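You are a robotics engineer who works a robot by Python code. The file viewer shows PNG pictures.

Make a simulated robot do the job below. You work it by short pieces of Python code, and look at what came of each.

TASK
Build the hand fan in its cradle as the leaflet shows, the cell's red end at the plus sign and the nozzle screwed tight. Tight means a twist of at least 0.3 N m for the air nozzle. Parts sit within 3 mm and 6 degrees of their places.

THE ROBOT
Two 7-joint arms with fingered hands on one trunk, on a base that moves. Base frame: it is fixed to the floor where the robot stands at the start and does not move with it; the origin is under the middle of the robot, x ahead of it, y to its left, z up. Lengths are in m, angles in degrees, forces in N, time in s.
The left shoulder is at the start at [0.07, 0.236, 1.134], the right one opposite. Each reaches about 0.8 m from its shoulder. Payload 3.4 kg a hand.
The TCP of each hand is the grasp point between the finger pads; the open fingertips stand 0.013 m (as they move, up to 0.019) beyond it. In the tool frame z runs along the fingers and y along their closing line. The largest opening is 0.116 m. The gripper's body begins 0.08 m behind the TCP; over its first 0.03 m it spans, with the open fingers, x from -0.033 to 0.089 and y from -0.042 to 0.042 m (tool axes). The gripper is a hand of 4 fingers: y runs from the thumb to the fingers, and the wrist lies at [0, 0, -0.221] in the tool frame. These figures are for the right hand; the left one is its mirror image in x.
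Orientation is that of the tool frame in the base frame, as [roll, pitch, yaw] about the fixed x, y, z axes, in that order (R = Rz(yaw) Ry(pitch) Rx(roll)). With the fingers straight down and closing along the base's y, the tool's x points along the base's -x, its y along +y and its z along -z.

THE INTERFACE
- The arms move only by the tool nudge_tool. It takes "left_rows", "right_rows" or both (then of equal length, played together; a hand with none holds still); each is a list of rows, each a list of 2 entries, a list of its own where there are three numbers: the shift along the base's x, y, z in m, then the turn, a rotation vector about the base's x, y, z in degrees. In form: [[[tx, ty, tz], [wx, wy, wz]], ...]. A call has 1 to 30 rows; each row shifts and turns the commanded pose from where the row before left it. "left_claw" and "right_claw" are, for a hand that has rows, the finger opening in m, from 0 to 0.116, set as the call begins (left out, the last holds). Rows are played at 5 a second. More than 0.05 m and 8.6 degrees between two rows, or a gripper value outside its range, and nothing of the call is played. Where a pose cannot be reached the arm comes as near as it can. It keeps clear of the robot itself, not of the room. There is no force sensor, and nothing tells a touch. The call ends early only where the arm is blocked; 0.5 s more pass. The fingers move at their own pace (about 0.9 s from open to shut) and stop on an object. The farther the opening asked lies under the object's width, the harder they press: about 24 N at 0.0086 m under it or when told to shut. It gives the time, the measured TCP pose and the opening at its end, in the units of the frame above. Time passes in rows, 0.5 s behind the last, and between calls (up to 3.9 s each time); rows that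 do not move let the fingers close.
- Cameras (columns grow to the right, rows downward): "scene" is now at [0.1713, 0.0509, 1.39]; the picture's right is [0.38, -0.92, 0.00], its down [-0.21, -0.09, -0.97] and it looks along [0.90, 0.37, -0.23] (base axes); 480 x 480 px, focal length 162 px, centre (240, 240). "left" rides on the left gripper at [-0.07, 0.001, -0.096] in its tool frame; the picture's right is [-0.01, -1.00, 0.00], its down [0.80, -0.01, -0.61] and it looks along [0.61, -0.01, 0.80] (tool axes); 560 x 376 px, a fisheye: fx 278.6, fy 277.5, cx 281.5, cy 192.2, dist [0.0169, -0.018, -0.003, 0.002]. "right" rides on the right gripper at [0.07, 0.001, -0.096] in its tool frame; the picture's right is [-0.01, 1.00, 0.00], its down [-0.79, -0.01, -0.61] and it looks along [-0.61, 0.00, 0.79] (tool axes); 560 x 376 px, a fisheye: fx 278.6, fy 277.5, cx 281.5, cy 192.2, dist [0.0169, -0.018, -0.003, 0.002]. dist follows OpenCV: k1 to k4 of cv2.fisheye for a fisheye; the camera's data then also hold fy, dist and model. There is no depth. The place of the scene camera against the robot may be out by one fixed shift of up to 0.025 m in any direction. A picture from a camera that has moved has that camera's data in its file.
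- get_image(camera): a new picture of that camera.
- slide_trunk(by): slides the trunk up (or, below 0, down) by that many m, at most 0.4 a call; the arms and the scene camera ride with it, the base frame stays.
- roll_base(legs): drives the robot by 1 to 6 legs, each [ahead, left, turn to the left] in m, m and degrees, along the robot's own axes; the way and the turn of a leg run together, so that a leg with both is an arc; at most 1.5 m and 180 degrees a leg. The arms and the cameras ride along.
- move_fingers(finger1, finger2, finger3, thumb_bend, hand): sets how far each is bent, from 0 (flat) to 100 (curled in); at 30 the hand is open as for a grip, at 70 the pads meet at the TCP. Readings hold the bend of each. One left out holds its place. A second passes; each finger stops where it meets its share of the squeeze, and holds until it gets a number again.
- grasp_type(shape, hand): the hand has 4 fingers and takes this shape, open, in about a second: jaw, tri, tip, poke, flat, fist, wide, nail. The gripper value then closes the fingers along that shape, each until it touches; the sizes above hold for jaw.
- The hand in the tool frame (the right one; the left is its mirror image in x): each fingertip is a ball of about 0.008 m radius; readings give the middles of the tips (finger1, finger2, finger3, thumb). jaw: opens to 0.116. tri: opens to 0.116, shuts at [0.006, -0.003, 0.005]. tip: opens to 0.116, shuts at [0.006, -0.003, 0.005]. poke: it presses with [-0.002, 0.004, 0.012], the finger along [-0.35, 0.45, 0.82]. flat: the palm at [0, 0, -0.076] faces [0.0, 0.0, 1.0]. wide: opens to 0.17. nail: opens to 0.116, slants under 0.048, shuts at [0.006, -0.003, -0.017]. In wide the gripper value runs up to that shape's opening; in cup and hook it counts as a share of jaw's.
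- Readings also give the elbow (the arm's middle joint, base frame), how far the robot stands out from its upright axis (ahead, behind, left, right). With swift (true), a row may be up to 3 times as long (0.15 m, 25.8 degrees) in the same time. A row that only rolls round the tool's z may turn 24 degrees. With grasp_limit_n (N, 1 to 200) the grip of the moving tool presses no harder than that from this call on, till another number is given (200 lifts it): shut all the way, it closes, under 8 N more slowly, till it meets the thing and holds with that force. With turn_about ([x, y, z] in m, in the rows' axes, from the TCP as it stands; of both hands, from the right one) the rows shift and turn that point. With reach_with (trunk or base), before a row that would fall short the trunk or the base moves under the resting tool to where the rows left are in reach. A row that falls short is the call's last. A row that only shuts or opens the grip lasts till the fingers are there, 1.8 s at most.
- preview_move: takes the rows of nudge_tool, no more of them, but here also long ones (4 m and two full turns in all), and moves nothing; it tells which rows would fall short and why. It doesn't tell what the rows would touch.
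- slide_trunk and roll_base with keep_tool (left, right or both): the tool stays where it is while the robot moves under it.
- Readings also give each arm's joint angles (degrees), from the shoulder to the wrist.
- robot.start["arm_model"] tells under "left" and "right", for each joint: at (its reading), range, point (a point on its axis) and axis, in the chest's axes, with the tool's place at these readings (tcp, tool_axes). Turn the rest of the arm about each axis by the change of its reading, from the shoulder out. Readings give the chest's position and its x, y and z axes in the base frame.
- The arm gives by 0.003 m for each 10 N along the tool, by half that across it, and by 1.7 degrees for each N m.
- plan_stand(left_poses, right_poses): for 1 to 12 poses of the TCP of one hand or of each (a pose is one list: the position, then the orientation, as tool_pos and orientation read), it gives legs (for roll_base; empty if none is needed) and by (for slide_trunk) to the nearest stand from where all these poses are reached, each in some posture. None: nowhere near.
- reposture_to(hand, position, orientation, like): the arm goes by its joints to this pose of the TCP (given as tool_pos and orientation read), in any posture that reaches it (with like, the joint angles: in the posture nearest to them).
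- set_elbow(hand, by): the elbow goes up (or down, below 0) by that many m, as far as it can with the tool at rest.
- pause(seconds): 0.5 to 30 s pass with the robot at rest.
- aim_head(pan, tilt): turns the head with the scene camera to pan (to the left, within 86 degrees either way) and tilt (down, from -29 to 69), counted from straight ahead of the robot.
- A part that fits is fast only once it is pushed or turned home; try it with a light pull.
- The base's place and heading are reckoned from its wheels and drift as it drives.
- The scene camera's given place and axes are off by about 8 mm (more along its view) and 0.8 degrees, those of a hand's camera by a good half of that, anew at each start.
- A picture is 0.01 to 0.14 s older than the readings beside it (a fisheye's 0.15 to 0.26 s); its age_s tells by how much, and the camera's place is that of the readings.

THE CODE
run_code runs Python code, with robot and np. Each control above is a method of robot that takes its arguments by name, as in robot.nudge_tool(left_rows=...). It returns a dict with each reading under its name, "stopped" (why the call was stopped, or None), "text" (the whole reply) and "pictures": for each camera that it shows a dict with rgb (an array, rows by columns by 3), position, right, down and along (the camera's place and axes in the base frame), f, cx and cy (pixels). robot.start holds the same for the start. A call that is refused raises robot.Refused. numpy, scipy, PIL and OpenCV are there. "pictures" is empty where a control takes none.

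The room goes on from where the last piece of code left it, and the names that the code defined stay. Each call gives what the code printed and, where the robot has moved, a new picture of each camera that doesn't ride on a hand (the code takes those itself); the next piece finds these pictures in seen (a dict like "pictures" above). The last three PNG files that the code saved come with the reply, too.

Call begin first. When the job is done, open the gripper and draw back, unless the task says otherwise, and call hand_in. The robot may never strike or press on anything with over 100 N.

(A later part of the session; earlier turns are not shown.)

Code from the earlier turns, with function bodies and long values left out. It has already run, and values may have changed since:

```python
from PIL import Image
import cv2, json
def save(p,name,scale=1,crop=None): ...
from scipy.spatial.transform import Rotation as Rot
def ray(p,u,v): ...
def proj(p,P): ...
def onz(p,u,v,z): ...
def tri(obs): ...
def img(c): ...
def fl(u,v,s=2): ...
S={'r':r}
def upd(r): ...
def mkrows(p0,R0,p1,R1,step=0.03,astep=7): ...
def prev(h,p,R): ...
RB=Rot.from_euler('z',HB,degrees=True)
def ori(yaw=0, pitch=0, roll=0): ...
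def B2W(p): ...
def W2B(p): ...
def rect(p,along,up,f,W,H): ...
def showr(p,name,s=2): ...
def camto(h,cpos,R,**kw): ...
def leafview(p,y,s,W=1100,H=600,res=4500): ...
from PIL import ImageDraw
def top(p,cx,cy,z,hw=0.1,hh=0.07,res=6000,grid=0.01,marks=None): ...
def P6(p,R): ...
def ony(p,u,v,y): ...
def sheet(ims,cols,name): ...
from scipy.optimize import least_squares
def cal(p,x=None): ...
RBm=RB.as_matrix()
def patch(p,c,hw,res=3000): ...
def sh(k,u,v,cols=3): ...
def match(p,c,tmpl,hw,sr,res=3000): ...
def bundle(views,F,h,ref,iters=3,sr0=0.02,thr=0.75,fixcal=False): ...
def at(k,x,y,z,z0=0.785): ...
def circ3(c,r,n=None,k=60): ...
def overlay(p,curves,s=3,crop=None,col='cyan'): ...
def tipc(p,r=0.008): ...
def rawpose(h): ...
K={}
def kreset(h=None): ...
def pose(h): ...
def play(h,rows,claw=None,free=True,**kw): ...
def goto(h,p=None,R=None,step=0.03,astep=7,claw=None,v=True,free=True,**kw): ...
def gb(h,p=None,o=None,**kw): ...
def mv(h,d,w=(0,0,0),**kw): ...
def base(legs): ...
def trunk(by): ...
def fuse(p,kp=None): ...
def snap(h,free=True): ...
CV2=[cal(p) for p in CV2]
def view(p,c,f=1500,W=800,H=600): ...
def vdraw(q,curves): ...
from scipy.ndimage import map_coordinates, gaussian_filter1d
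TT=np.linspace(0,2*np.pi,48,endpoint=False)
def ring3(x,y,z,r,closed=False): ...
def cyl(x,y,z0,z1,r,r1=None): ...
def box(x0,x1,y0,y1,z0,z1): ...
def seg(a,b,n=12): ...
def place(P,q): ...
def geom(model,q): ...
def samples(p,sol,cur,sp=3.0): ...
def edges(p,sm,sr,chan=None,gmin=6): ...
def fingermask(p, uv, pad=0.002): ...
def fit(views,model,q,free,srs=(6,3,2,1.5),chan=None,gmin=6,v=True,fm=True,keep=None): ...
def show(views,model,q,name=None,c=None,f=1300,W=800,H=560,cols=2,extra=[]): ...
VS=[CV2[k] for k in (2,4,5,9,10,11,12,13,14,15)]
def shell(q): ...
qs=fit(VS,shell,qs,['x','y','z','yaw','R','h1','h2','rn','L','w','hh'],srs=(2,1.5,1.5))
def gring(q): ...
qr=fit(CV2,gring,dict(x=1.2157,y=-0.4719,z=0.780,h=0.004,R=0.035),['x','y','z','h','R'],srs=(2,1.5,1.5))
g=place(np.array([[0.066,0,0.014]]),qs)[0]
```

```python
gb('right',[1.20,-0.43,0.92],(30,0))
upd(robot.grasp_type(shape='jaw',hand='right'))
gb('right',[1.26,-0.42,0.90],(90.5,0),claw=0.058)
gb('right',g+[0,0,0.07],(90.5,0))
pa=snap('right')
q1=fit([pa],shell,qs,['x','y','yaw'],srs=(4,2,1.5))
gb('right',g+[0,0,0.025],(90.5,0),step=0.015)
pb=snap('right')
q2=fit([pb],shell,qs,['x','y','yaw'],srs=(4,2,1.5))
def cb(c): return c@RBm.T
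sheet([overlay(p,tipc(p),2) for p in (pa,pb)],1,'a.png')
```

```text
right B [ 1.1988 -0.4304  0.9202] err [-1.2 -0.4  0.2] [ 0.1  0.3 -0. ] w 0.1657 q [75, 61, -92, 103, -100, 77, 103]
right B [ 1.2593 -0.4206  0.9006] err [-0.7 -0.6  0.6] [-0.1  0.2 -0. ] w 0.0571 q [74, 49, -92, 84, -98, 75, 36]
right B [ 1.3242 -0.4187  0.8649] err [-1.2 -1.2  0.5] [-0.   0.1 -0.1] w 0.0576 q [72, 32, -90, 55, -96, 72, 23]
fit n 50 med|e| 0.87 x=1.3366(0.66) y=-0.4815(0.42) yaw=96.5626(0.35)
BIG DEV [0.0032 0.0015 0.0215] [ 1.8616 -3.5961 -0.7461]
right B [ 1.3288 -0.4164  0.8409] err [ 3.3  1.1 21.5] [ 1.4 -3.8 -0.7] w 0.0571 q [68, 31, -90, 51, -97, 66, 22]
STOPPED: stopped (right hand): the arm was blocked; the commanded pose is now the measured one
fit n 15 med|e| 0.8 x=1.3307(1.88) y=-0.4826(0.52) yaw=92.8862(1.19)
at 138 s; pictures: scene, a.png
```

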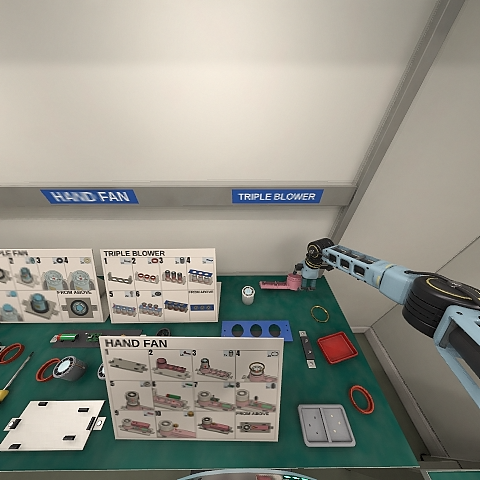

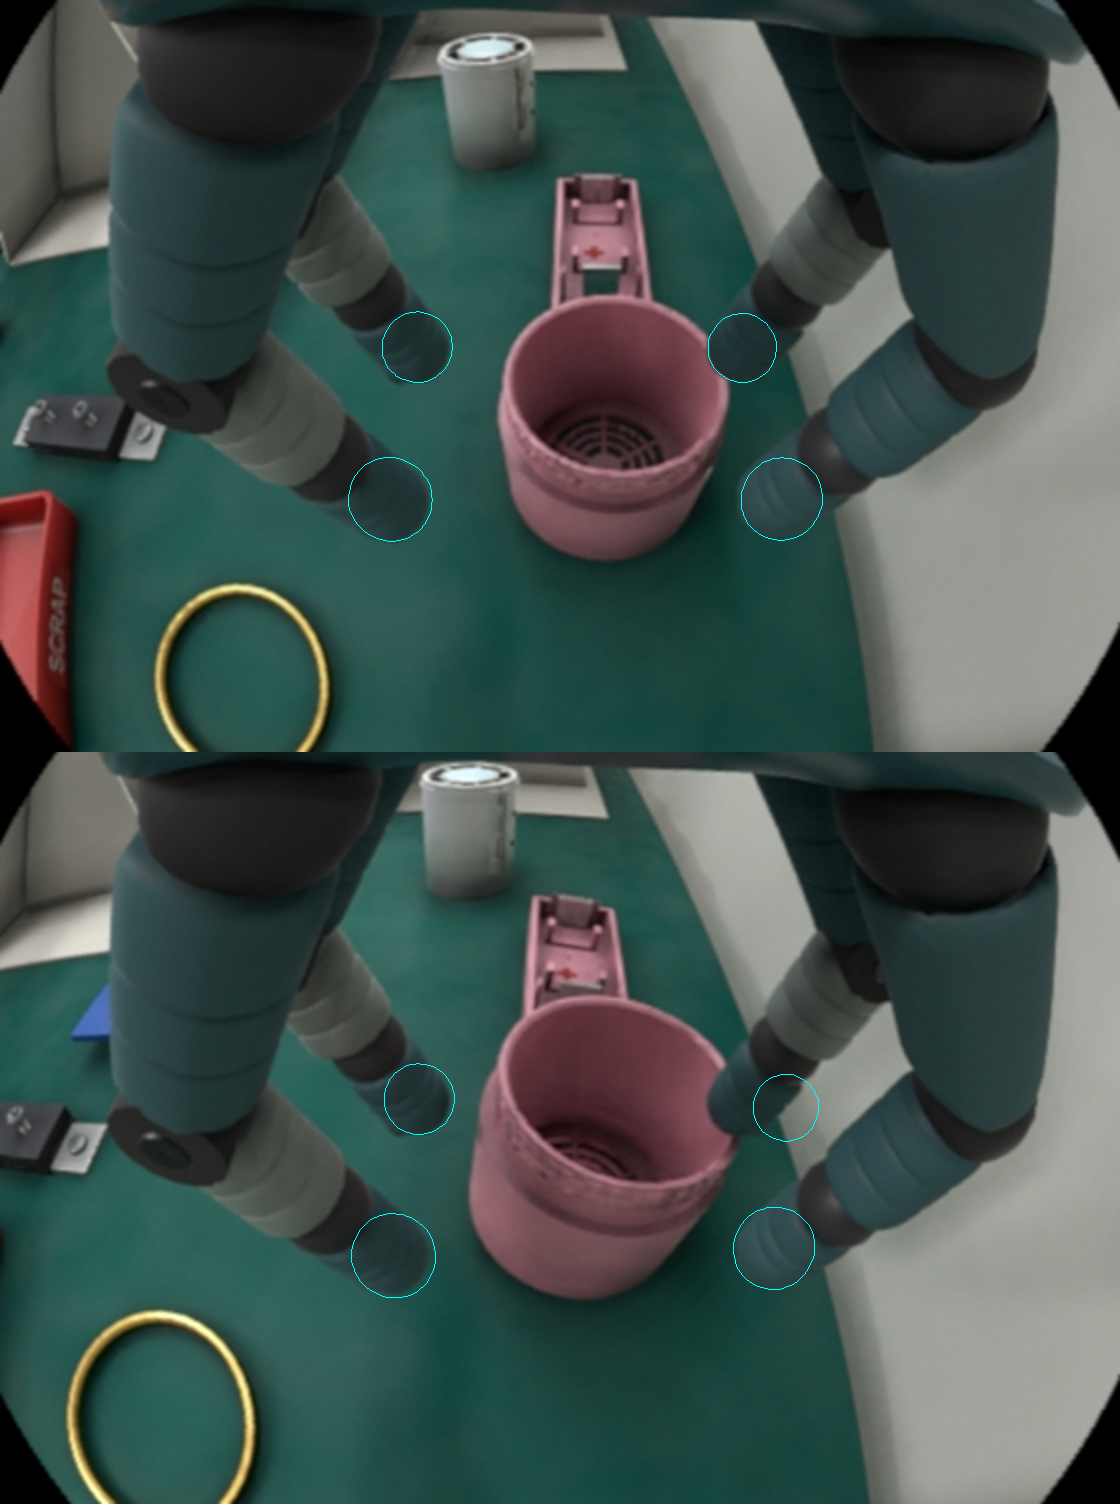

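```python
print(S['r']['text'])
kreset('right')
mv('right',[0,0,12],step=0.003)
pc=snap('right')
mv('right',[0,0,40],step=0.008)
gb('right',None,(90.5,0))
pd=snap('right')
print(fit([pa],gring,qr,['x','y'],srs=(5,2,1.5)))
sheet([overlay(p,tipc(p),2) for p in (pc,pd)],1,'a.png')
sheet([top(pa,1.31,-0.36,0.795,0.17,0.07,4000,0.02),top(pd,1.31,-0.36,0.795,0.17,0.07,4000,0.02)],1,'b.png')
```

```text
time_s: 137.6
left_tool_pos: [0.8785, 0.4129, 1.2388]
left_orientation: [179.5, 35.1, -172.8]
left_gripper_width: 0.169
left_shape: wide
left_bend: [0.0, 0.0, 0.0, 0.0]
left_fingertips: [[-0.0189, 0.0938, -0.013], [0.0188, 0.0944, -0.0124], [0.0185, -0.0931, -0.0124], [-0.0198, -0.0941, -0.014]]
left_joint angles: [113.5, 145.9, -53.2, 135.2, 118.8, -103.2, 85.5]
left_elbow: [0.5682, 0.3269, 1.1848]
right_tool_pos: [1.3795, -0.2517, 0.8387]
right_orientation: [-175.1, 2.2, -83.3]
right_gripper_width: 0.0641
right_shape: jaw
right_bend: [50.0, 50.0, 42.0, 50.0]
right_fingertips: [[0.0195, 0.0361, 0.0038], [-0.0188, 0.0365, 0.0039], [-0.019, -0.0492, 0.0078], [0.0187, -0.0362, 0.0041]]
right_joint angles: [69.0, 33.2, -90.3, 54.3, -97.8, 64.7, 23.6]
right_elbow: [1.0997, -0.3809, 1.1651]
trunk travel left (down, up): [-0.763, 0.177]
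robot x, y, heading: [0.7527, -0.063, 7.8]
stands out: [0.657, 0.263, 0.559, 0.422]
chest position: [0.7576, -0.0622, 1.2547]
chest axes: [[0.9909, 0.1346, -0.0032], [-0.1346, 0.9909, 0.0004], [0.0032, 0.0001, 1.0]]
head pan, tilt: [0.0, 39.9]
stopped (right hand): the arm was blocked; the commanded pose is now the measured one
right B [ 1.3338 -0.4171  0.85  ] err [-4.7  0.9 -0.7] [-0.5  1.2  0.3] w 0.0565 q [70, 33, -90, 54, -97, 67, 23]
right B [ 1.3357 -0.4178  0.8898] err [-0.5 -0.3 -0.6] [-0.2  0.6  0.1] w 0.0564 q [73, 36, -89, 61, -97, 71, 26]
right B [ 1.3355 -0.4174  0.8896] err [-0.6  0.2 -0.6] [-0.3  0.2 -0. ] w 0.0564 q [74, 32, -90, 54, -96, 76, 22]
fit n 54 med|e| 0.14 x=1.2161(0.08) y=-0.4737(0.10)
{'x': np.float64(1.216071675055304), 'y': np.float64(-0.4736806152760641), 'z': np.float64(0.7854385133150703), 'h': np.float64(-8.685979090880145e-05), 'R': np.float64(0.03397398326611776)}
at 143 s; pictures: scene, a.png, b.png
```

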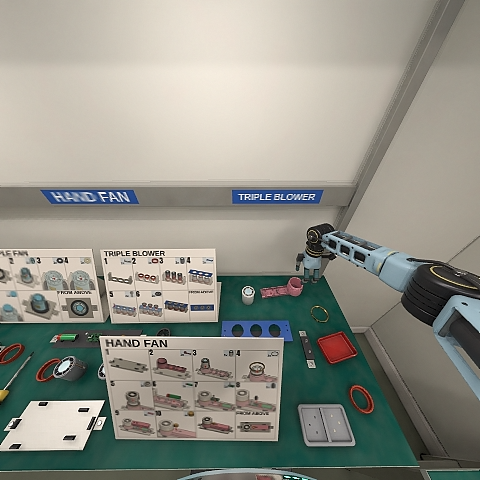

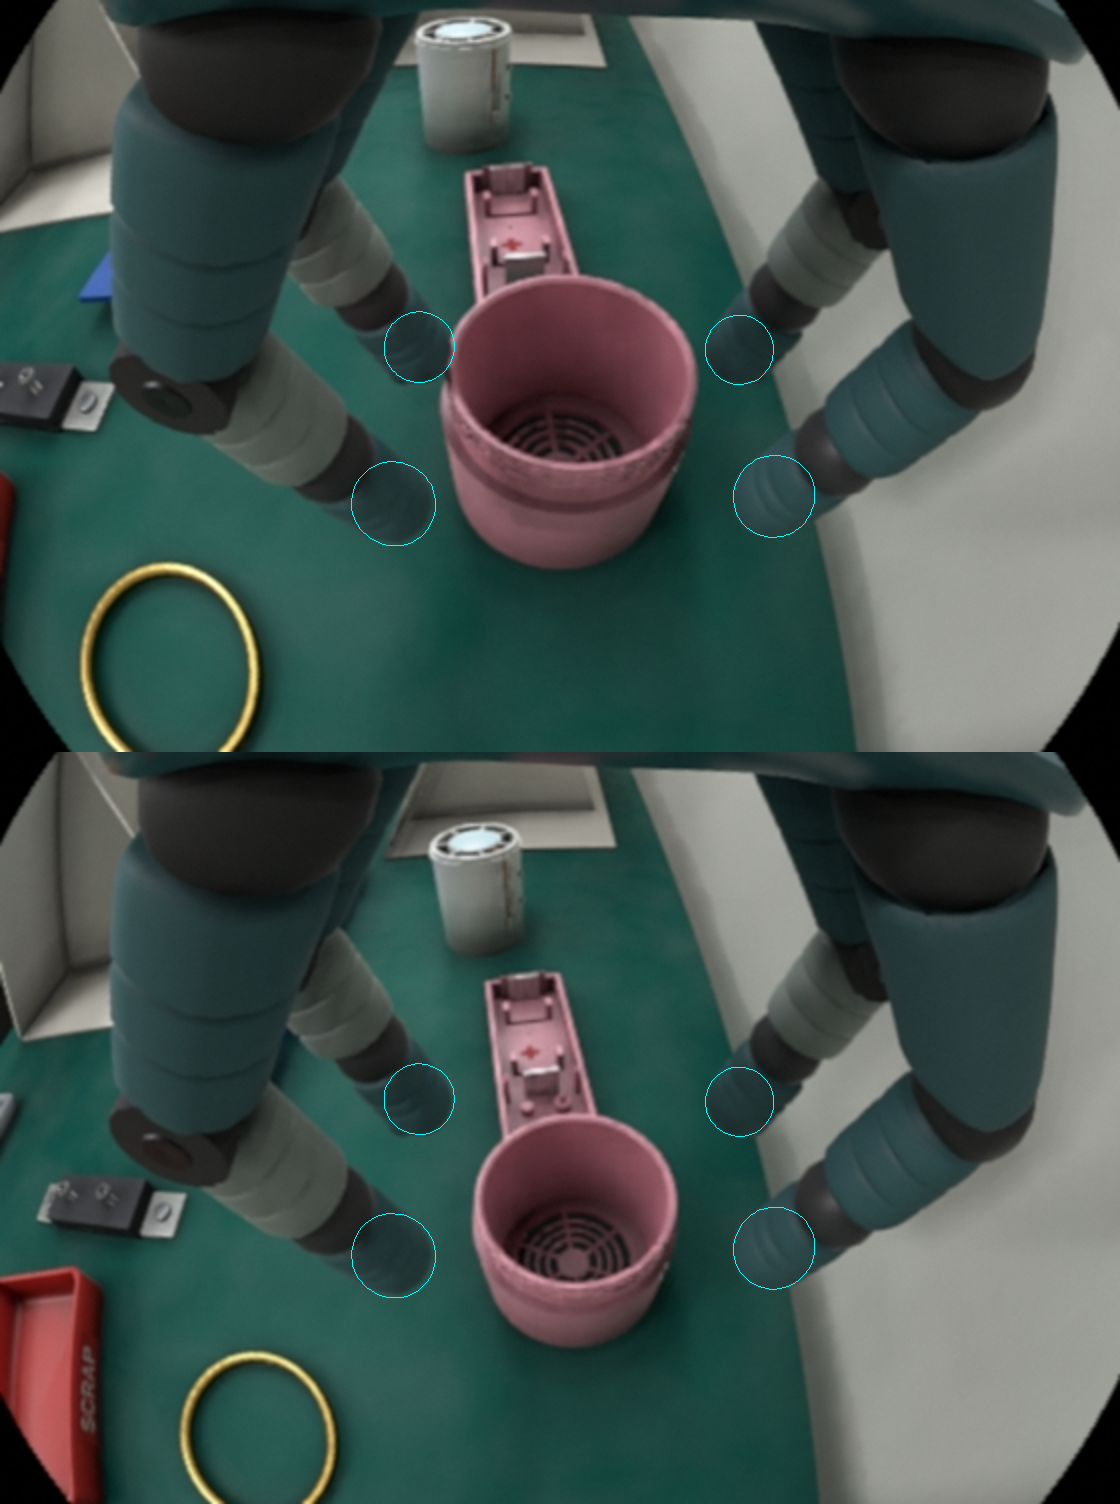

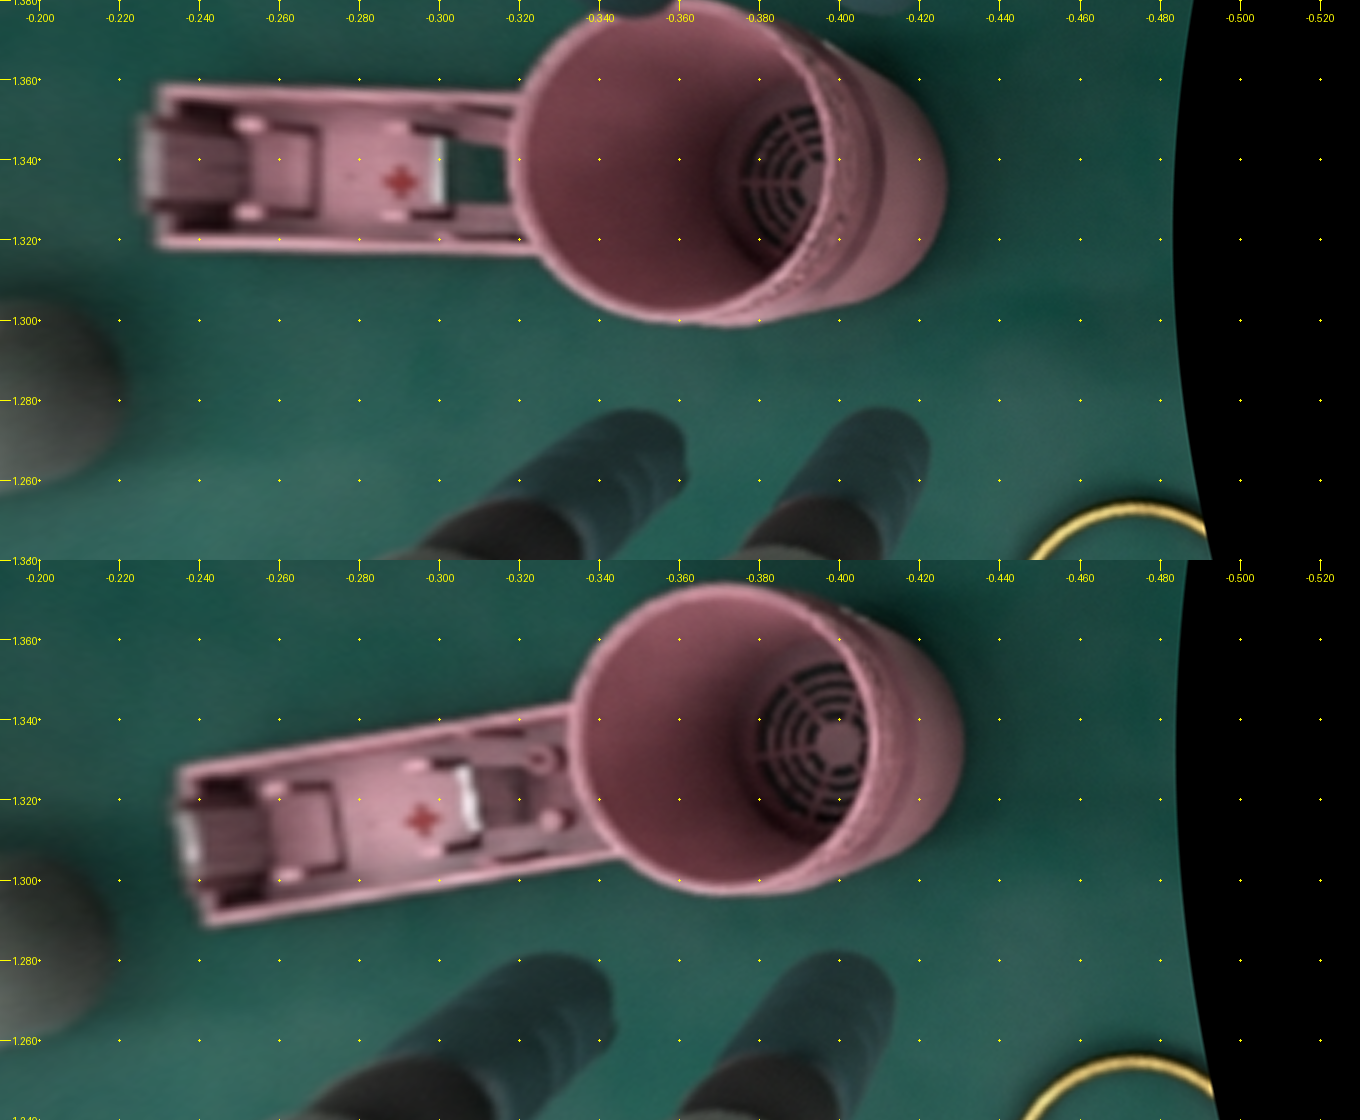

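```python
kreset('right')
qs2=dict(qs,x=1.334,y=-0.404,yaw=98)
qs2=fit([pd],shell,qs2,['x','y','yaw'],srs=(8,5,3,2,1.5))
g=place(np.array([[0.066,0,0.014]]),qs2)[0]; print(g)
gb('right',g+[0,0,0.085],(qs2['yaw'],0))
pe=snap('right')
qs3=fit([pe],shell,qs2,['x','y','yaw'],srs=(4,2,1.5))
show([pd,pe],shell,qs3,'a.png',f=600,W=800,H=700)
```

```text
fit n 130 med|e| 0.27 x=1.3343(0.06) y=-0.3941(0.09) yaw=99.4917(0.09)
[ 1.3234 -0.329   0.7944]
right B [ 1.3222 -0.329   0.8785] err [-1.3  0.  -0.9] [ 0.2 -0.1  0.1] w 0.0564 q [73, 24, -91, 57, -98, 74, 25]
fit n 137 med|e| 0.25 x=1.3330(0.09) y=-0.3935(0.11) yaw=99.3397(0.06)
at 145 s; pictures: scene, a.png
```

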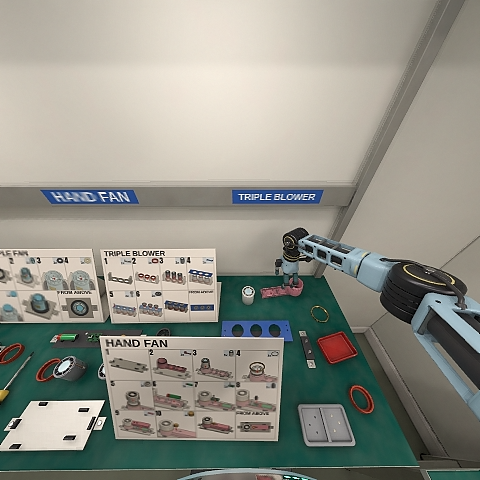

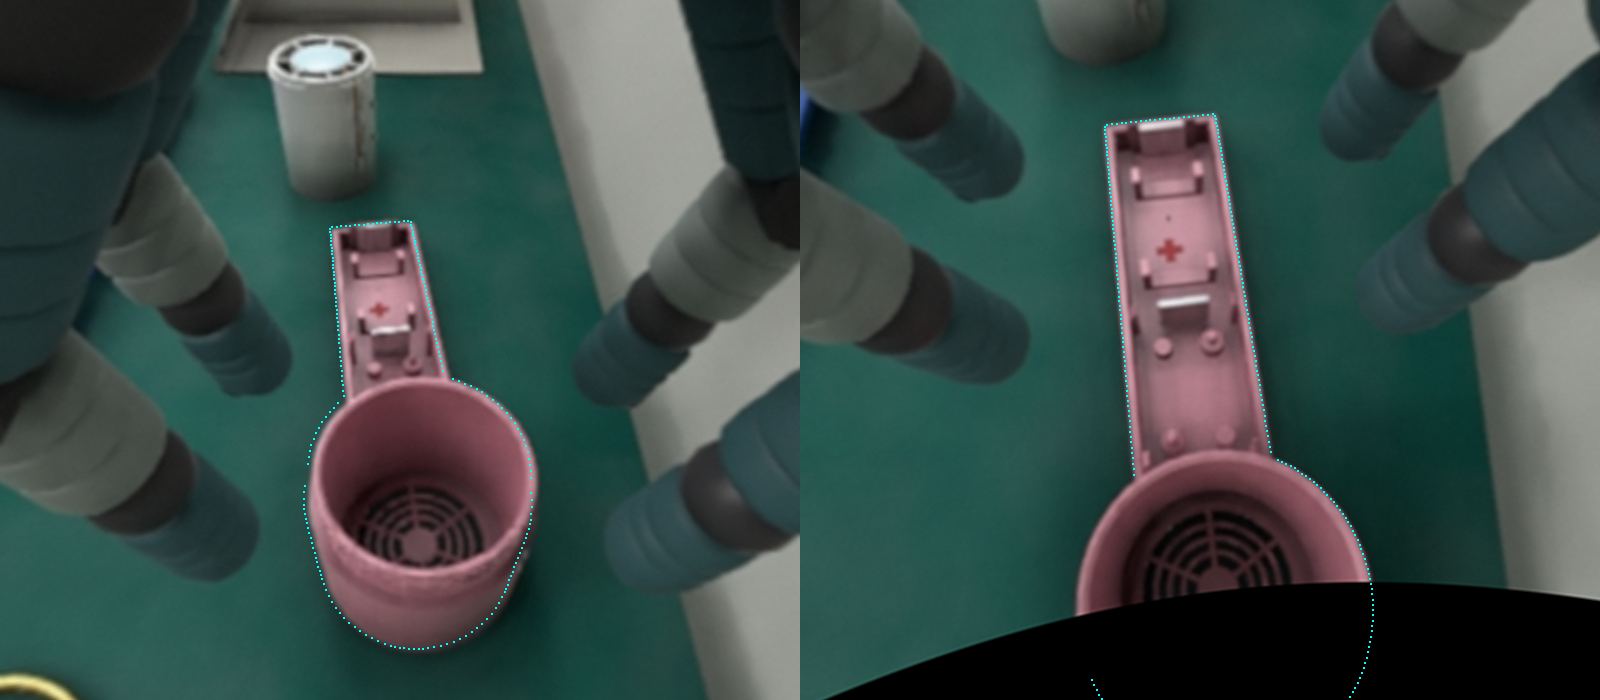

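```python
def dev(h):
    p,R=rawpose(h); return W2B(p-K[h]['p'])*1000, W2B((R*K[h]['R'].inv()).as_rotvec(degrees=True))
def descend(h,z,chunk=0.01,tol=2.2,rtol=0.8,step=0.005,v=True,free=False):
    while True:
        p,R=pose(h); dz=max(z-p[2],-chunk)
        if dz>-1e-5: return True
        r=goto(h,p+[0,0,dz],step=step,v=False,free=free)
        d,w=dev(h)
        if v: print('  z %.4f dev'%K[h]['p'][2],d.round(1),w.round(1),'w',r[h+'_gripper_width'])
        if r.get('stopped') or d[2]>tol or np.abs(w[:2]).max()>rtol: print('  contact?'); return False
def grip(h,w,lim=None,n=1):
    kw={} if lim is None else {'grasp_limit_n':lim}
    r=play(h,[[[0,0,0],[0,0,0]]]*n,claw=w,**kw); print('grip',r[h+'_gripper_width'],np.array(r[h+'_fingertips']).round(4).tolist(),'dev',*[x.round(1) for x in dev(h)]); return r
g=place(np.array([[0.066,0,0.014]]),qs3)[0]
gb('right',g+[0,0,0.07],(qs3['yaw'],0))
descend('right',0.815,chunk=0.0125)
pf=snap('right')
qs4=fit([pf],shell,qs3,['x','y','yaw'],srs=(4,2,1.5))
show([pf],shell,qs4,'a.png',f=500,W=900,H=700,cols=1)
```

```text
right B [ 1.3234 -0.3279  0.8641] err [ 1.1  0.5 -0.3] [ 0.3  0.  -0. ] w 0.0564 q [72, 23, -91, 54, -98, 73, 24]
  z 0.8518 dev [-0.7  0.2 -0.1] [-0.  -0.  -0.1] w 0.0564
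  z 0.8393 dev [-1.  -0.7  0.4] [ 0.   0.1 -0.2] w 0.0564
  z 0.8268 dev [-0.5  0.1  0.2] [ 0.   0.  -0.2] w 0.0564
  z 0.8150 dev [-0.4 -0.4  0.8] [ 0.   0.1 -0.1] w 0.0564
fit n 220 med|e| 0.15 x=1.3340(0.03) y=-0.3956(0.04) yaw=99.5178(0.02)
at 150 s; pictures: scene, a.png
```

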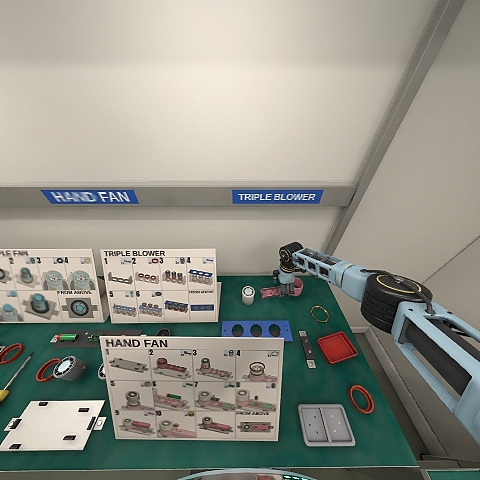

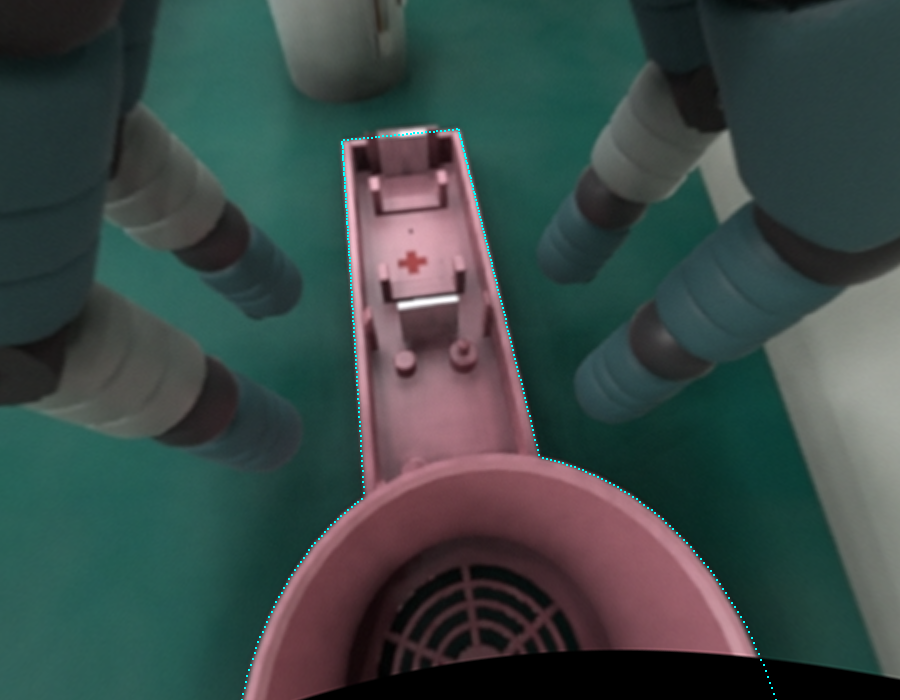

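```python
descend('right',0.799,chunk=0.008)
def snapk(h):
    # picture with the commanded pose
    p=snap(h); p0=dict(p['raw']); d=K[h]['p']-p0['tp']; p0['tp']=p0['tp']+d; p0['position']=p0['position']+d; return cal(p0)
for z in [0.797,0.795,0.794,0.793,0.792,0.791,0.790]:
    descend('right',z,v=False)
    p=snapk('right'); q=fit([p],shell,qs4,['x','y','z','yaw'],srs=(3,1.5),v=False)
    print(z,'shell z %.4f y %.4f'%(q['z'],q['y']),*[x.round(1) for x in dev('right')],p['tips'][:,2],p['tips'][:,1])
    if q['z']<qs4['z']-0.003: break
```

```text
z 0.8070 dev [-0.6 -0.8  0.5] [ 0.   0.  -0.1] w 0.0564
  z 0.7990 dev [ 0.2 -0.7  1.1] [ 0.1  0.1 -0.1] w 0.0564
0.797 shell z 0.7799 y -0.3940 [-0.6 -1.1  0.2] [ 0.1 -0.1 -0.1] [0.0038 0.0039 0.0055 0.0041] [ 0.0361  0.0365 -0.0366 -0.0362]
0.795 shell z 0.7795 y -0.3946 [ 0.2 -0.7 -0.5] [-0.  -0.  -0.1] [0.0038 0.0039 0.0055 0.0041] [ 0.0361  0.0365 -0.0366 -0.0362]
0.794 shell z 0.7800 y -0.3947 [ 0.9 -1.9  0.9] [-0.1 -0.  -0.2] [0.0038 0.0039 0.0055 0.0041] [ 0.0361  0.0365 -0.0366 -0.0362]
0.793 shell z 0.7795 y -0.3942 [ 0.8 -2.2  0.5] [-0.  -0.  -0.2] [0.0038 0.0039 0.0042 0.0041] [ 0.0361  0.0365 -0.0356 -0.0362]
0.792 shell z 0.7789 y -0.3939 [ 0.8 -2.3  2. ] [-0.  -0.  -0.2] [0.0049 0.0039 0.0042 0.0054] [ 0.0359  0.0365 -0.0356 -0.0358]
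  contact?
0.791 shell z 0.7776 y -0.3939 [ 1.  -2.1  2.8] [-0.3 -0.2 -0.1] [0.0049 0.0039 0.0042 0.0054] [ 0.0359  0.0365 -0.0356 -0.0358]
  contact?
0.79 shell z 0.7769 y -0.3940 [-0.7 -0.6  3.5] [-0.3 -0.1 -0.1] [0.0038 0.0039 0.0042 0.0042] [ 0.0361  0.0365 -0.0356 -0.0375]
at 160 s; pictures: scene
```

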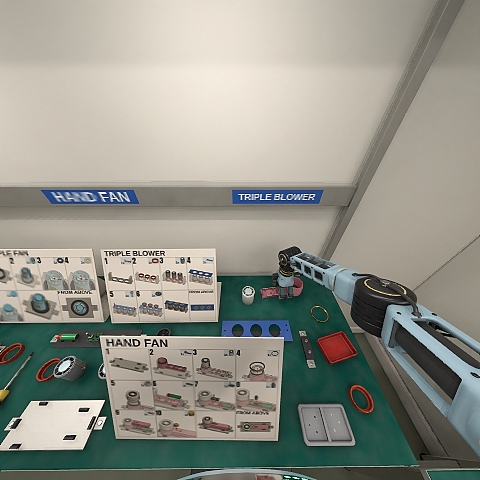

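```python
gb('right',np.append(place(np.array([[0.066,0,0]]),qs4)[0][:2],0.7945),(qs4['yaw'],0),free=False)
grip('right',0.0,lim=20,n=2)
pg=snap('right')
mv('right',[0,0,20],step=0.005)
ph=snap('right')
def held(p,model,q,free=('x','y','z','yaw','rx','ry'),**kw):
    q=dict(q); q.setdefault('rx',0);q.setdefault('ry',0); return fit([p],model,q,list(free),**kw)
qg=held(pg,shell,qs4,srs=(4,2,1.5))
qh=held(ph,shell,dict(qs4,z=qs4['z']+0.02),srs=(4,2,1.5))
show([ph],shell,qh,'a.png',f=450,W=900,H=700,cols=1)
print(S['r']['right_gripper_width'])
```

```text
right B [ 1.3229 -0.3304  0.7955] err [-0.2  0.1  1. ] [-0.2 -0.   0.2] w 0.0574 q [65, 15, -92, 38, -98, 66, 16]
grip 0.0359 [[0.0193, 0.0248, 0.0036], [-0.0183, 0.0252, 0.004], [-0.0196, -0.0237, 0.0042], [0.0183, -0.0235, 0.0043]] dev [-0.3 -0.2  1.3] [-0.1 -0.   0.2]
right B [ 1.3233 -0.3319  0.8148] err [ 0.2 -1.5  0.3] [-0.2 -0.  -0. ] w 0.0359 q [67, 18, -92, 45, -99, 68, 19]
fit n 192 med|e| 0.2 x=1.3325(0.17) y=-0.3941(0.09) z=0.7796(0.06) yaw=99.5881(0.06) rx=0.3597(0.05) ry=0.7559(0.24)
fit n 193 med|e| 0.16 x=1.3325(0.13) y=-0.3948(0.09) z=0.7997(0.06) yaw=99.4757(0.05) rx=0.3557(0.05) ry=0.7648(0.19)
0.0359
at 165 s; pictures: scene, a.png
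```

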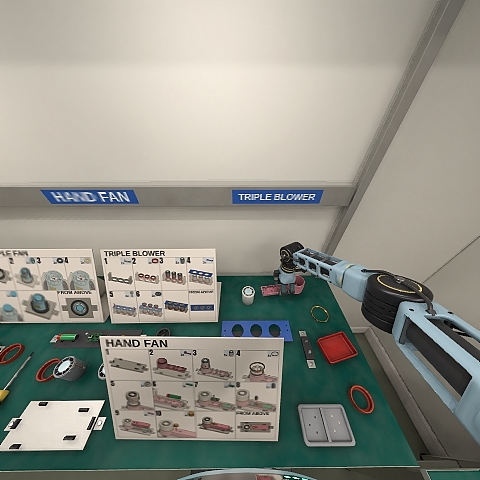

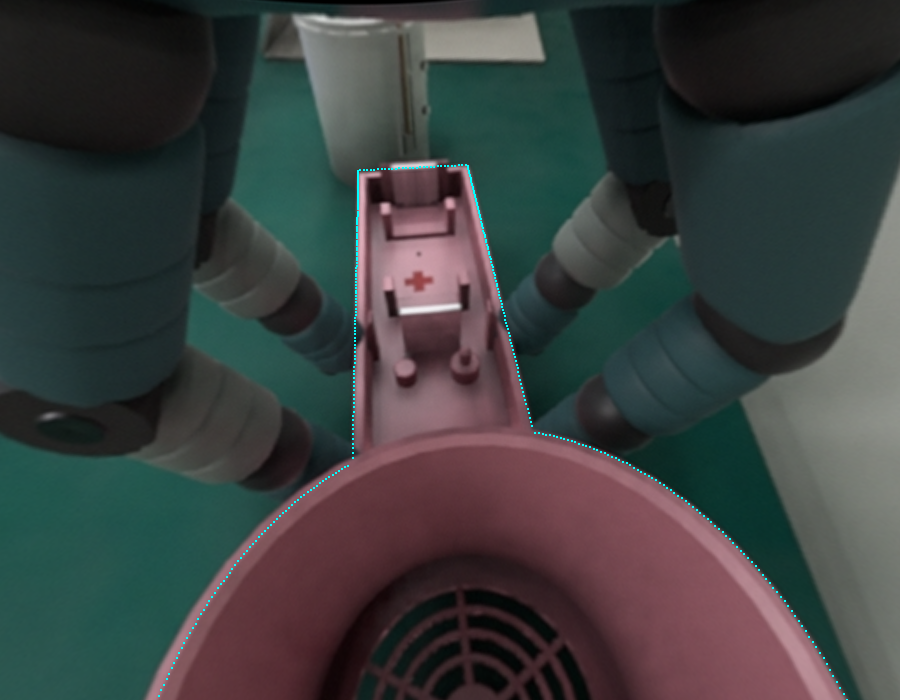

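```python
def q2T(q):
    R=Rot.from_rotvec([q.get('rx',0),q.get('ry',0),0],degrees=True)*Rot.from_euler('z',q.get('yaw',0),degrees=True)
    return B2W([q['x'],q['y'],q['z']]),RB*R
def T2q(P,R,q):
    Rb=RB.inv()*R; z=Rb.apply([0,0,1]); ax=np.cross([0,0,1],z); s=np.linalg.norm(ax); rv=ax/max(s,1e-12)*np.arctan2(s,z[2])
    yaw=(Rot.from_rotvec(rv).inv()*Rb).as_rotvec(degrees=True)[2]; b=W2B(P)
    return dict(q,x=b[0],y=b[1],z=b[2],yaw=yaw,rx=np.degrees(rv[0]),ry=np.degrees(rv[1]))
def inhand(p,q):
    P,R=q2T(q); return p['tR'].inv().apply(P-p['tp']),p['tR'].inv()*R
def fromhand(p,G,q): return T2q(p['tp']+p['tR'].apply(G[0]),p['tR']*G[1],q)
def toolfor(G,q):
    P,R=q2T(q); tR=R*G[1].inv(); return P-tR.apply(G[0]),tR
Gs=inhand(ph,held(ph,shell,dict(qh,rx=0,ry=0),free=('x','y','z','yaw'),srs=(2,1.5))); print(Gs[0],Gs[1].as_euler('xyz',degrees=True))
mv('right',[0,0,90],step=0.015)
gb('right',[1.17,-0.42,0.98],(140,0),step=0.02,astep=5)
gb('right',[1.15,-0.42,1.05],(205,0),step=0.02,astep=5)
gb('right',[1.13,-0.40,1.13],(270,0),step=0.02,astep=5)
base([[-0.27,0,0]])
print(W2B(pose('right')[0]),W2B(pose('left')[0]))
pi=snap('right'); showr(pi,'a.png')
```

```text
fit n 191 med|e| 0.17 x=1.3324(0.02) y=-0.3950(0.06) z=0.8006(0.04) yaw=99.3183(0.02)
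[0.0644 0.0014 0.0145] [-179.9995    0.1    -179.7183]
right B [ 1.3209 -0.3318  0.9038] err [-2.2 -0.9 -0.8] [ 0.  -0.2  0.1] w 0.0358 q [76, 26, -90, 61, -98, 78, 26]
right B [ 1.1696 -0.4211  0.9812] err [-0.4 -1.1  1.2] [-0.3  0.1 -0. ] w 0.0358 q [80, 67, -89, 115, -96, 84, -1]
right B [ 1.1501 -0.4188  1.0507] err [0.1 1.2 0.7] [-0.3 -0.1 -0.2] w 0.0358 q [87, 70, -84, 120, -89, 93, -63]
right B [ 1.1289 -0.3979  1.1315] err [-1.1  2.1  1.5] [ 0.3 -0.  -0.2] w 0.0358 q [93, 67, -76, 122, -79, 103, -123]
base [ 0.4678 -0.1545  0.    ] 7.3 stands [0.448, 0.263, 0.56, 0.546]
[ 0.8565 -0.4024  1.1314] [0.6468 0.3008 1.24  ]
at 180 s; pictures: scene, a.png
```

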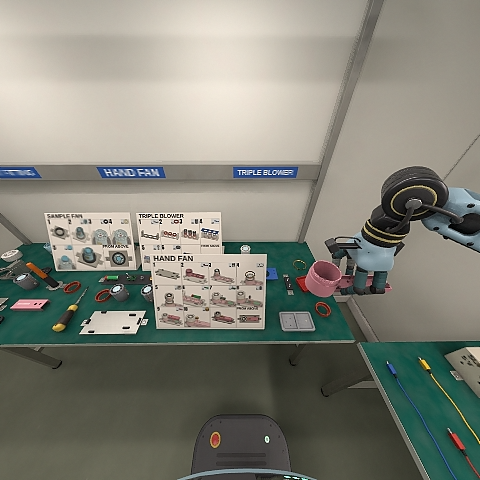

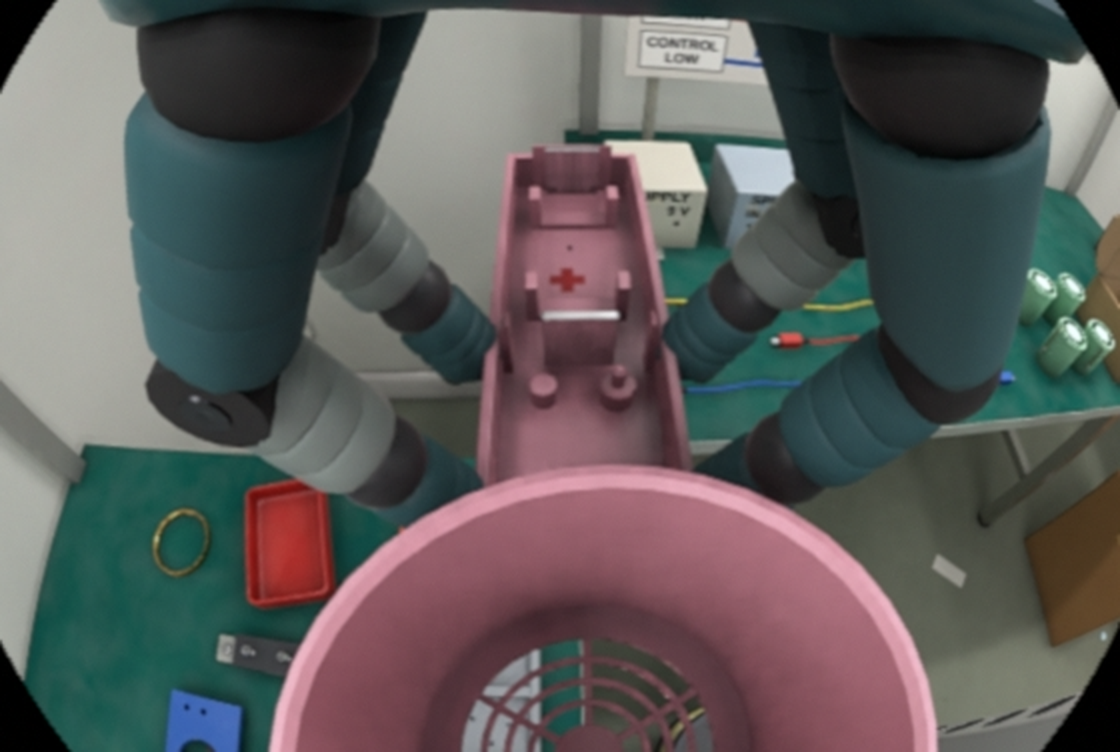

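```python
base([[0,0.58,0]])
print(W2B(pose('right')[0]),W2B(pose('left')[0]))
gb('right',[0.78,0.10,1.13],(270,0))
gb('left',[0.80,0.62,1.10],(0,20))
LV=[]
for pos,o in [([0.88,0.42,0.98],(0,20,0)),([0.86,0.40,0.92],(0,5,0)),([0.90,0.42,0.93],(-45,15,0)),([0.91,0.42,0.93],(-90,20,0)),([0.91,0.38,0.93],(-90,0,0)),([0.90,0.40,0.93],(-135,10,0)),([0.90,0.38,0.93],(-180,10,0)),([0.90,0.38,0.97],(-180,0,0))]:
    t=prev('left',B2W(pos),ori(*o))
    if not t.startswith('every'): print(pos,o,t); continue
    gb('left',pos,o)
    LV.append(snap('left'))
sheet([p['rgb'][::-1,::-1] for p in LV],3,'a.png')
```

```text
base [0.4649 0.4235 0.    ] 7.8 stands [0.448, 0.263, 0.56, 0.546]
[0.8493 0.1765 1.1321] [0.6402 0.8797 1.2398]
right B [0.7801 0.0985 1.129 ] err [ 0.1 -1.5 -1. ] [-0.1 -0.2  0.3] w 0.0354 q [93, 92, -72, 134, -75, 105, -135]
BIG DEV [-0.1621  0.205   0.1181] [  1.5599 -12.7046   0.    ]
left B [0.6641 0.8433 1.2181] err [-135.9  223.3  118.1] [  0.  -12.8   0. ] w 0.169 q [114, 142, -56, 143, 117, -101, 95]
[0.88, 0.42, 0.98] (0, 20, 0) left hand would fall short: row 1, 2, 3 (row 1: joint 4 at its end (1 is at the shoulder); short by 0.08 m and 0.0 degrees; the last pose is in reach with the trunk moved by -0.2 m; with reach_with the robot looks for a place from which the rows are in reach)
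left fingertips at the last pose, as now bent (base frame): [[0.658, 0.823, 1.12], [0.626, 0.819, 1.099], [0.65, 0.633, 1.099], [0.681, 0.636, 1.12]]
[0.86, 0.4, 0.92] (0, 5, 0) left hand would fall short: row 1, 2, 3 (row 1: joint 4 at its end (1 is at the shoulder); short by 0.094 m and 4.0 degrees; the last pose is in reach with the trunk moved by -0.2 m; with reach_with the robot looks for a place from which the rows are in reach)
left fingertips at the last pose, as now bent (base frame): [[0.646, 0.801, 1.057], [0.61, 0.797, 1.045], [0.633, 0.611, 1.045], [0.669, 0.614, 1.057]]
[0.9, 0.42, 0.93] (-45, 15, 0) left hand would fall short: row 1, 2, 3 (row 1: joint 4 at its end (1 is at the shoulder); short by 0.09 m and 15.0 degrees; the last pose is in reach with the trunk moved by 0.15 m; with reach_with the robot looks for a place from which the rows are in reach)
left fingertips at the last pose, as now bent (base frame): [[0.747, 0.798, 1.069], [0.72, 0.819, 1.051], [0.606, 0.671, 1.051], [0.631, 0.65, 1.069]]
[0.91, 0.42, 0.93] (-90, 20, 0) left hand would fall short: row 1, 2, 3, 4, 5 (row 1: joint 4 at its end (1 is at the shoulder); short by 0.049 m and 15.0 degrees; another posture of the arm reaches the last pose; with reach_with the robot looks for a place from which the rows are in reach)
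left fingertips at the last pose, as now bent (base frame): [[0.785, 0.735, 1.07], [0.781, 0.767, 1.049], [0.595, 0.743, 1.049], [0.598, 0.712, 1.07]]
[0.91, 0.38, 0.93] (-90, 0, 0) left hand would fall short: row 1, 2, 3, 4, 5 (row 1: joint 4 at its end (1 is at the shoulder); short by 0.058 m and 17.0 degrees; another posture of the arm reaches the last pose; with reach_with the robot looks for a place from which the rows are in reach)
left fingertips at the last pose, as now bent (base frame): [[0.791, 0.688, 1.066], [0.786, 0.725, 1.057], [0.601, 0.702, 1.057], [0.604, 0.665, 1.066]]
[0.9, 0.4, 0.93] (-135, 10, 0) left hand would fall short: row 1, 2, 3, 4, 5 (row 1: joint 4 at its end (1 is at the shoulder); short by 0.03 m and 12.0 degrees; another posture of the arm reaches the last pose; with reach_with the robot looks for a place from which the rows are in reach)
left fingertips at the last pose, as now bent (base frame): [[0.75, 0.643, 1.068], [0.771, 0.671, 1.053], [0.623, 0.785, 1.053], [0.601, 0.759, 1.068]]
BIG DEV [-0.162   0.2049  0.1202] [-1.7975 12.8766  0.2561]
left B [0.7642 0.6031 1.0502] err [-135.8  223.1  120.2] [-0.2 13.   0.3] w 0.169 q [107, 54, -108, 123, 117, -90, -25]
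BIG DEV [-0.1612  0.2056  0.1203] [-1.6686 12.5903  0.2103]
left B [0.7651 0.6037 1.0903] err [-134.9  223.7  120.3] [-0.1 12.7  0.2] w 0.169 q [114, 58, -104, 130, 115, -91, -20]
at 196 s; pictures: scene, a.png
```

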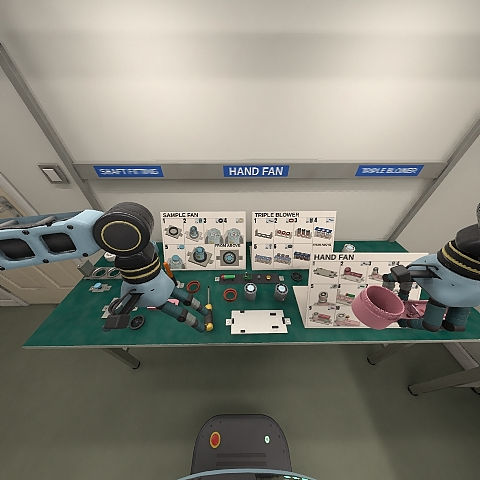

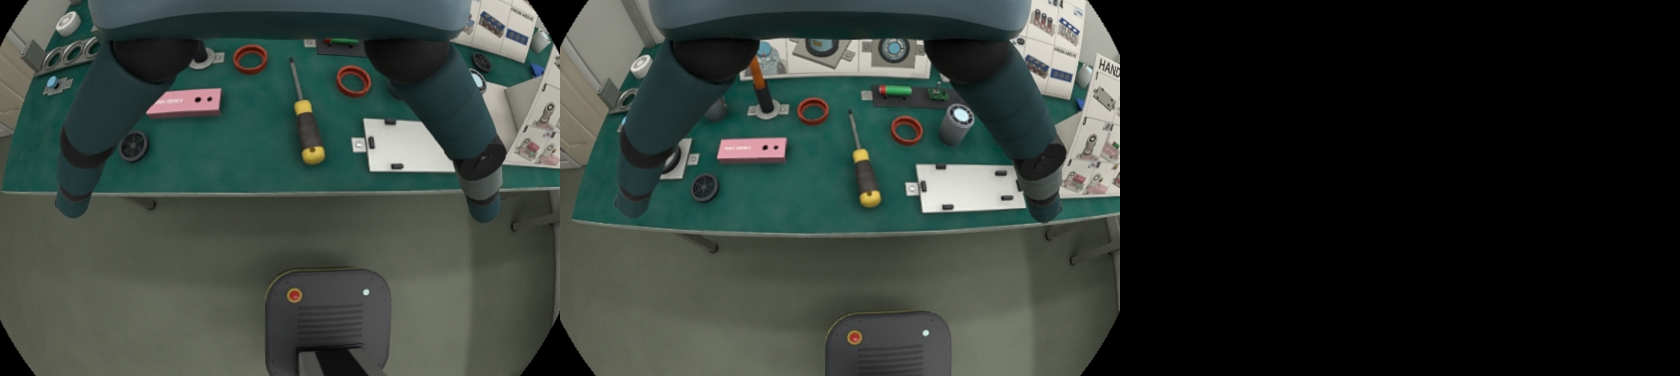

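```python
class Halt(Exception): pass
def play(h,rows,claw=None,free=True,**kw):
    r=None
    for i in range(0,len(rows),30):
        rr=rows[i:i+30]; k={h+'_rows':rr}
        if claw is not None and i==0: k[h+'_claw']=claw
        r=upd(robot.nudge_tool(**k,**kw))
        last=[l for l in r['text'].split('\n') if l.split(':')[0] not in r]
        if last: print('NOTE',last)
        if r.get('stopped'): kreset(h); raise Halt('stopped')
        k=K[h]; dist=0;ang=0
        for t,w in rr:
            k['p']=k['p']+np.array(t); k['R']=Rot.from_rotvec(w,degrees=True)*k['R']; dist+=np.linalg.norm(t); ang+=np.linalg.norm(w)
        p,R=rawpose(h); k['dev']=p-k['p']; k['rdev']=(R*k['R'].inv()).as_rotvec(degrees=True)
        if np.linalg.norm(k['dev'])>(0.006 if free else 0.014) or np.linalg.norm(k['rdev'])>(1.5 if free else 4):
            print('BIG DEV',k['dev'],k['rdev'],r[h+'_joint angles']); raise Halt('deviation')
        if free and dist+ang>0:
            k['var']+=0.08**2+min(0.5,dist*2.5+ang*0.004)**2
            g=k['var']/(k['var']+0.72**2); k['p']=k['p']+g*k['dev']; k['var']*=1-g
            k['R']=Rot.from_rotvec(0.5*k['rdev'],degrees=True)*k['R']
    return r
def can(h,pos,o):
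    t=prev(h,B2W(pos),ori(*o) if isinstance(o,tuple) else o)
    if not t.startswith('every'): print('CANNOT',pos,o,t.split('\n')[0]); return False
    return True
def gs(h,pos,o,**kw):
    if not can(h,pos,o): raise Halt('reach')
    return gb(h,pos,o,**kw)
kreset('left')
LV=[]
for pos,o in [([0.88,0.40,0.97],(-180,0,0)),([0.90,0.38,0.91],(-180,15,0)),([0.92,0.36,0.90],(-180,30,0)),([0.90,0.40,0.91],(-135,10,0)),([0.91,0.38,0.91],(-90,0,0)),([0.91,0.38,0.91],(-90,20,0)),([0.88,0.40,0.91],(-45,10,0)),([0.86,0.38,0.91],(0,5,0)),([0.87,0.36,0.89],(0,20,0))]:
    if not can('left',pos,o): continue
    gb('left',pos,o)
    LV.append(snap('left'))
sheet([p['rgb'][::-1,::-1] for p in LV],3,'a.png')
```

```text
left B [0.8807 0.3988 0.9682] err [ 0.7 -1.2 -1.8] [ 0.   0.3 -0.2] w 0.169 q [96, 9, -108, 92, 96, -72, -10]
left B [0.898  0.3807 0.9088] err [-2.   0.7 -1.2] [0.2 0.  0.1] w 0.169 q [83, -1, -106, 61, 105, -79, -29]
CANNOT [0.92, 0.36, 0.9] (-180, 30, 0) left hand would fall short: row 1 (row 1: the arm is stretched; short by 0.011 m and 5.0 degrees; no clear posture reaches the last pose from here; it does with the base 0.1 m ahead and 0.0 to the left; it does with the tool turned by [4.0, -30.0, 0.0] degrees about the base axes; with reach_with the robot looks for a place from which the rows are in reach)
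left B [0.9002 0.3992 0.9098] err [ 0.2 -0.8 -0.2] [ 0.1 -0.4 -0.3] w 0.169 q [89, 9, -112, 81, 102, -64, 21]
left B [0.9121 0.3797 0.9105] err [ 2.1 -0.3  0.5] [ 0.1 -0.2 -0. ] w 0.169 q [93, 0, -116, 77, 99, -64, 73]
left B [0.9089 0.3792 0.9099] err [-1.1 -0.8 -0.1] [-0.1 -0.1  0. ] w 0.169 q [88, 16, -113, 89, 96, -47, 68]
left B [0.8797 0.4001 0.909 ] err [-0.3  0.1 -1. ] [-0.1  0.1  0.2] w 0.169 q [99, 10, -122, 99, 86, -51, 135]
left B [0.8604 0.3819 0.9084] err [ 0.4  1.9 -1.6] [-0.1  0.  -0.3] w 0.169 q [118, -14, -139, 94, 120, -37, 172]
CANNOT [0.87, 0.36, 0.89] (0, 20, 0) left hand would fall short: row 1 (row 1: the arm would meet the robot's body; short by 0.026 m and 13.0 degrees; another posture of the arm reaches the last pose; with reach_with the robot looks for a place from which the rows are in reach)
at 212 s; pictures: scene, a.png
```

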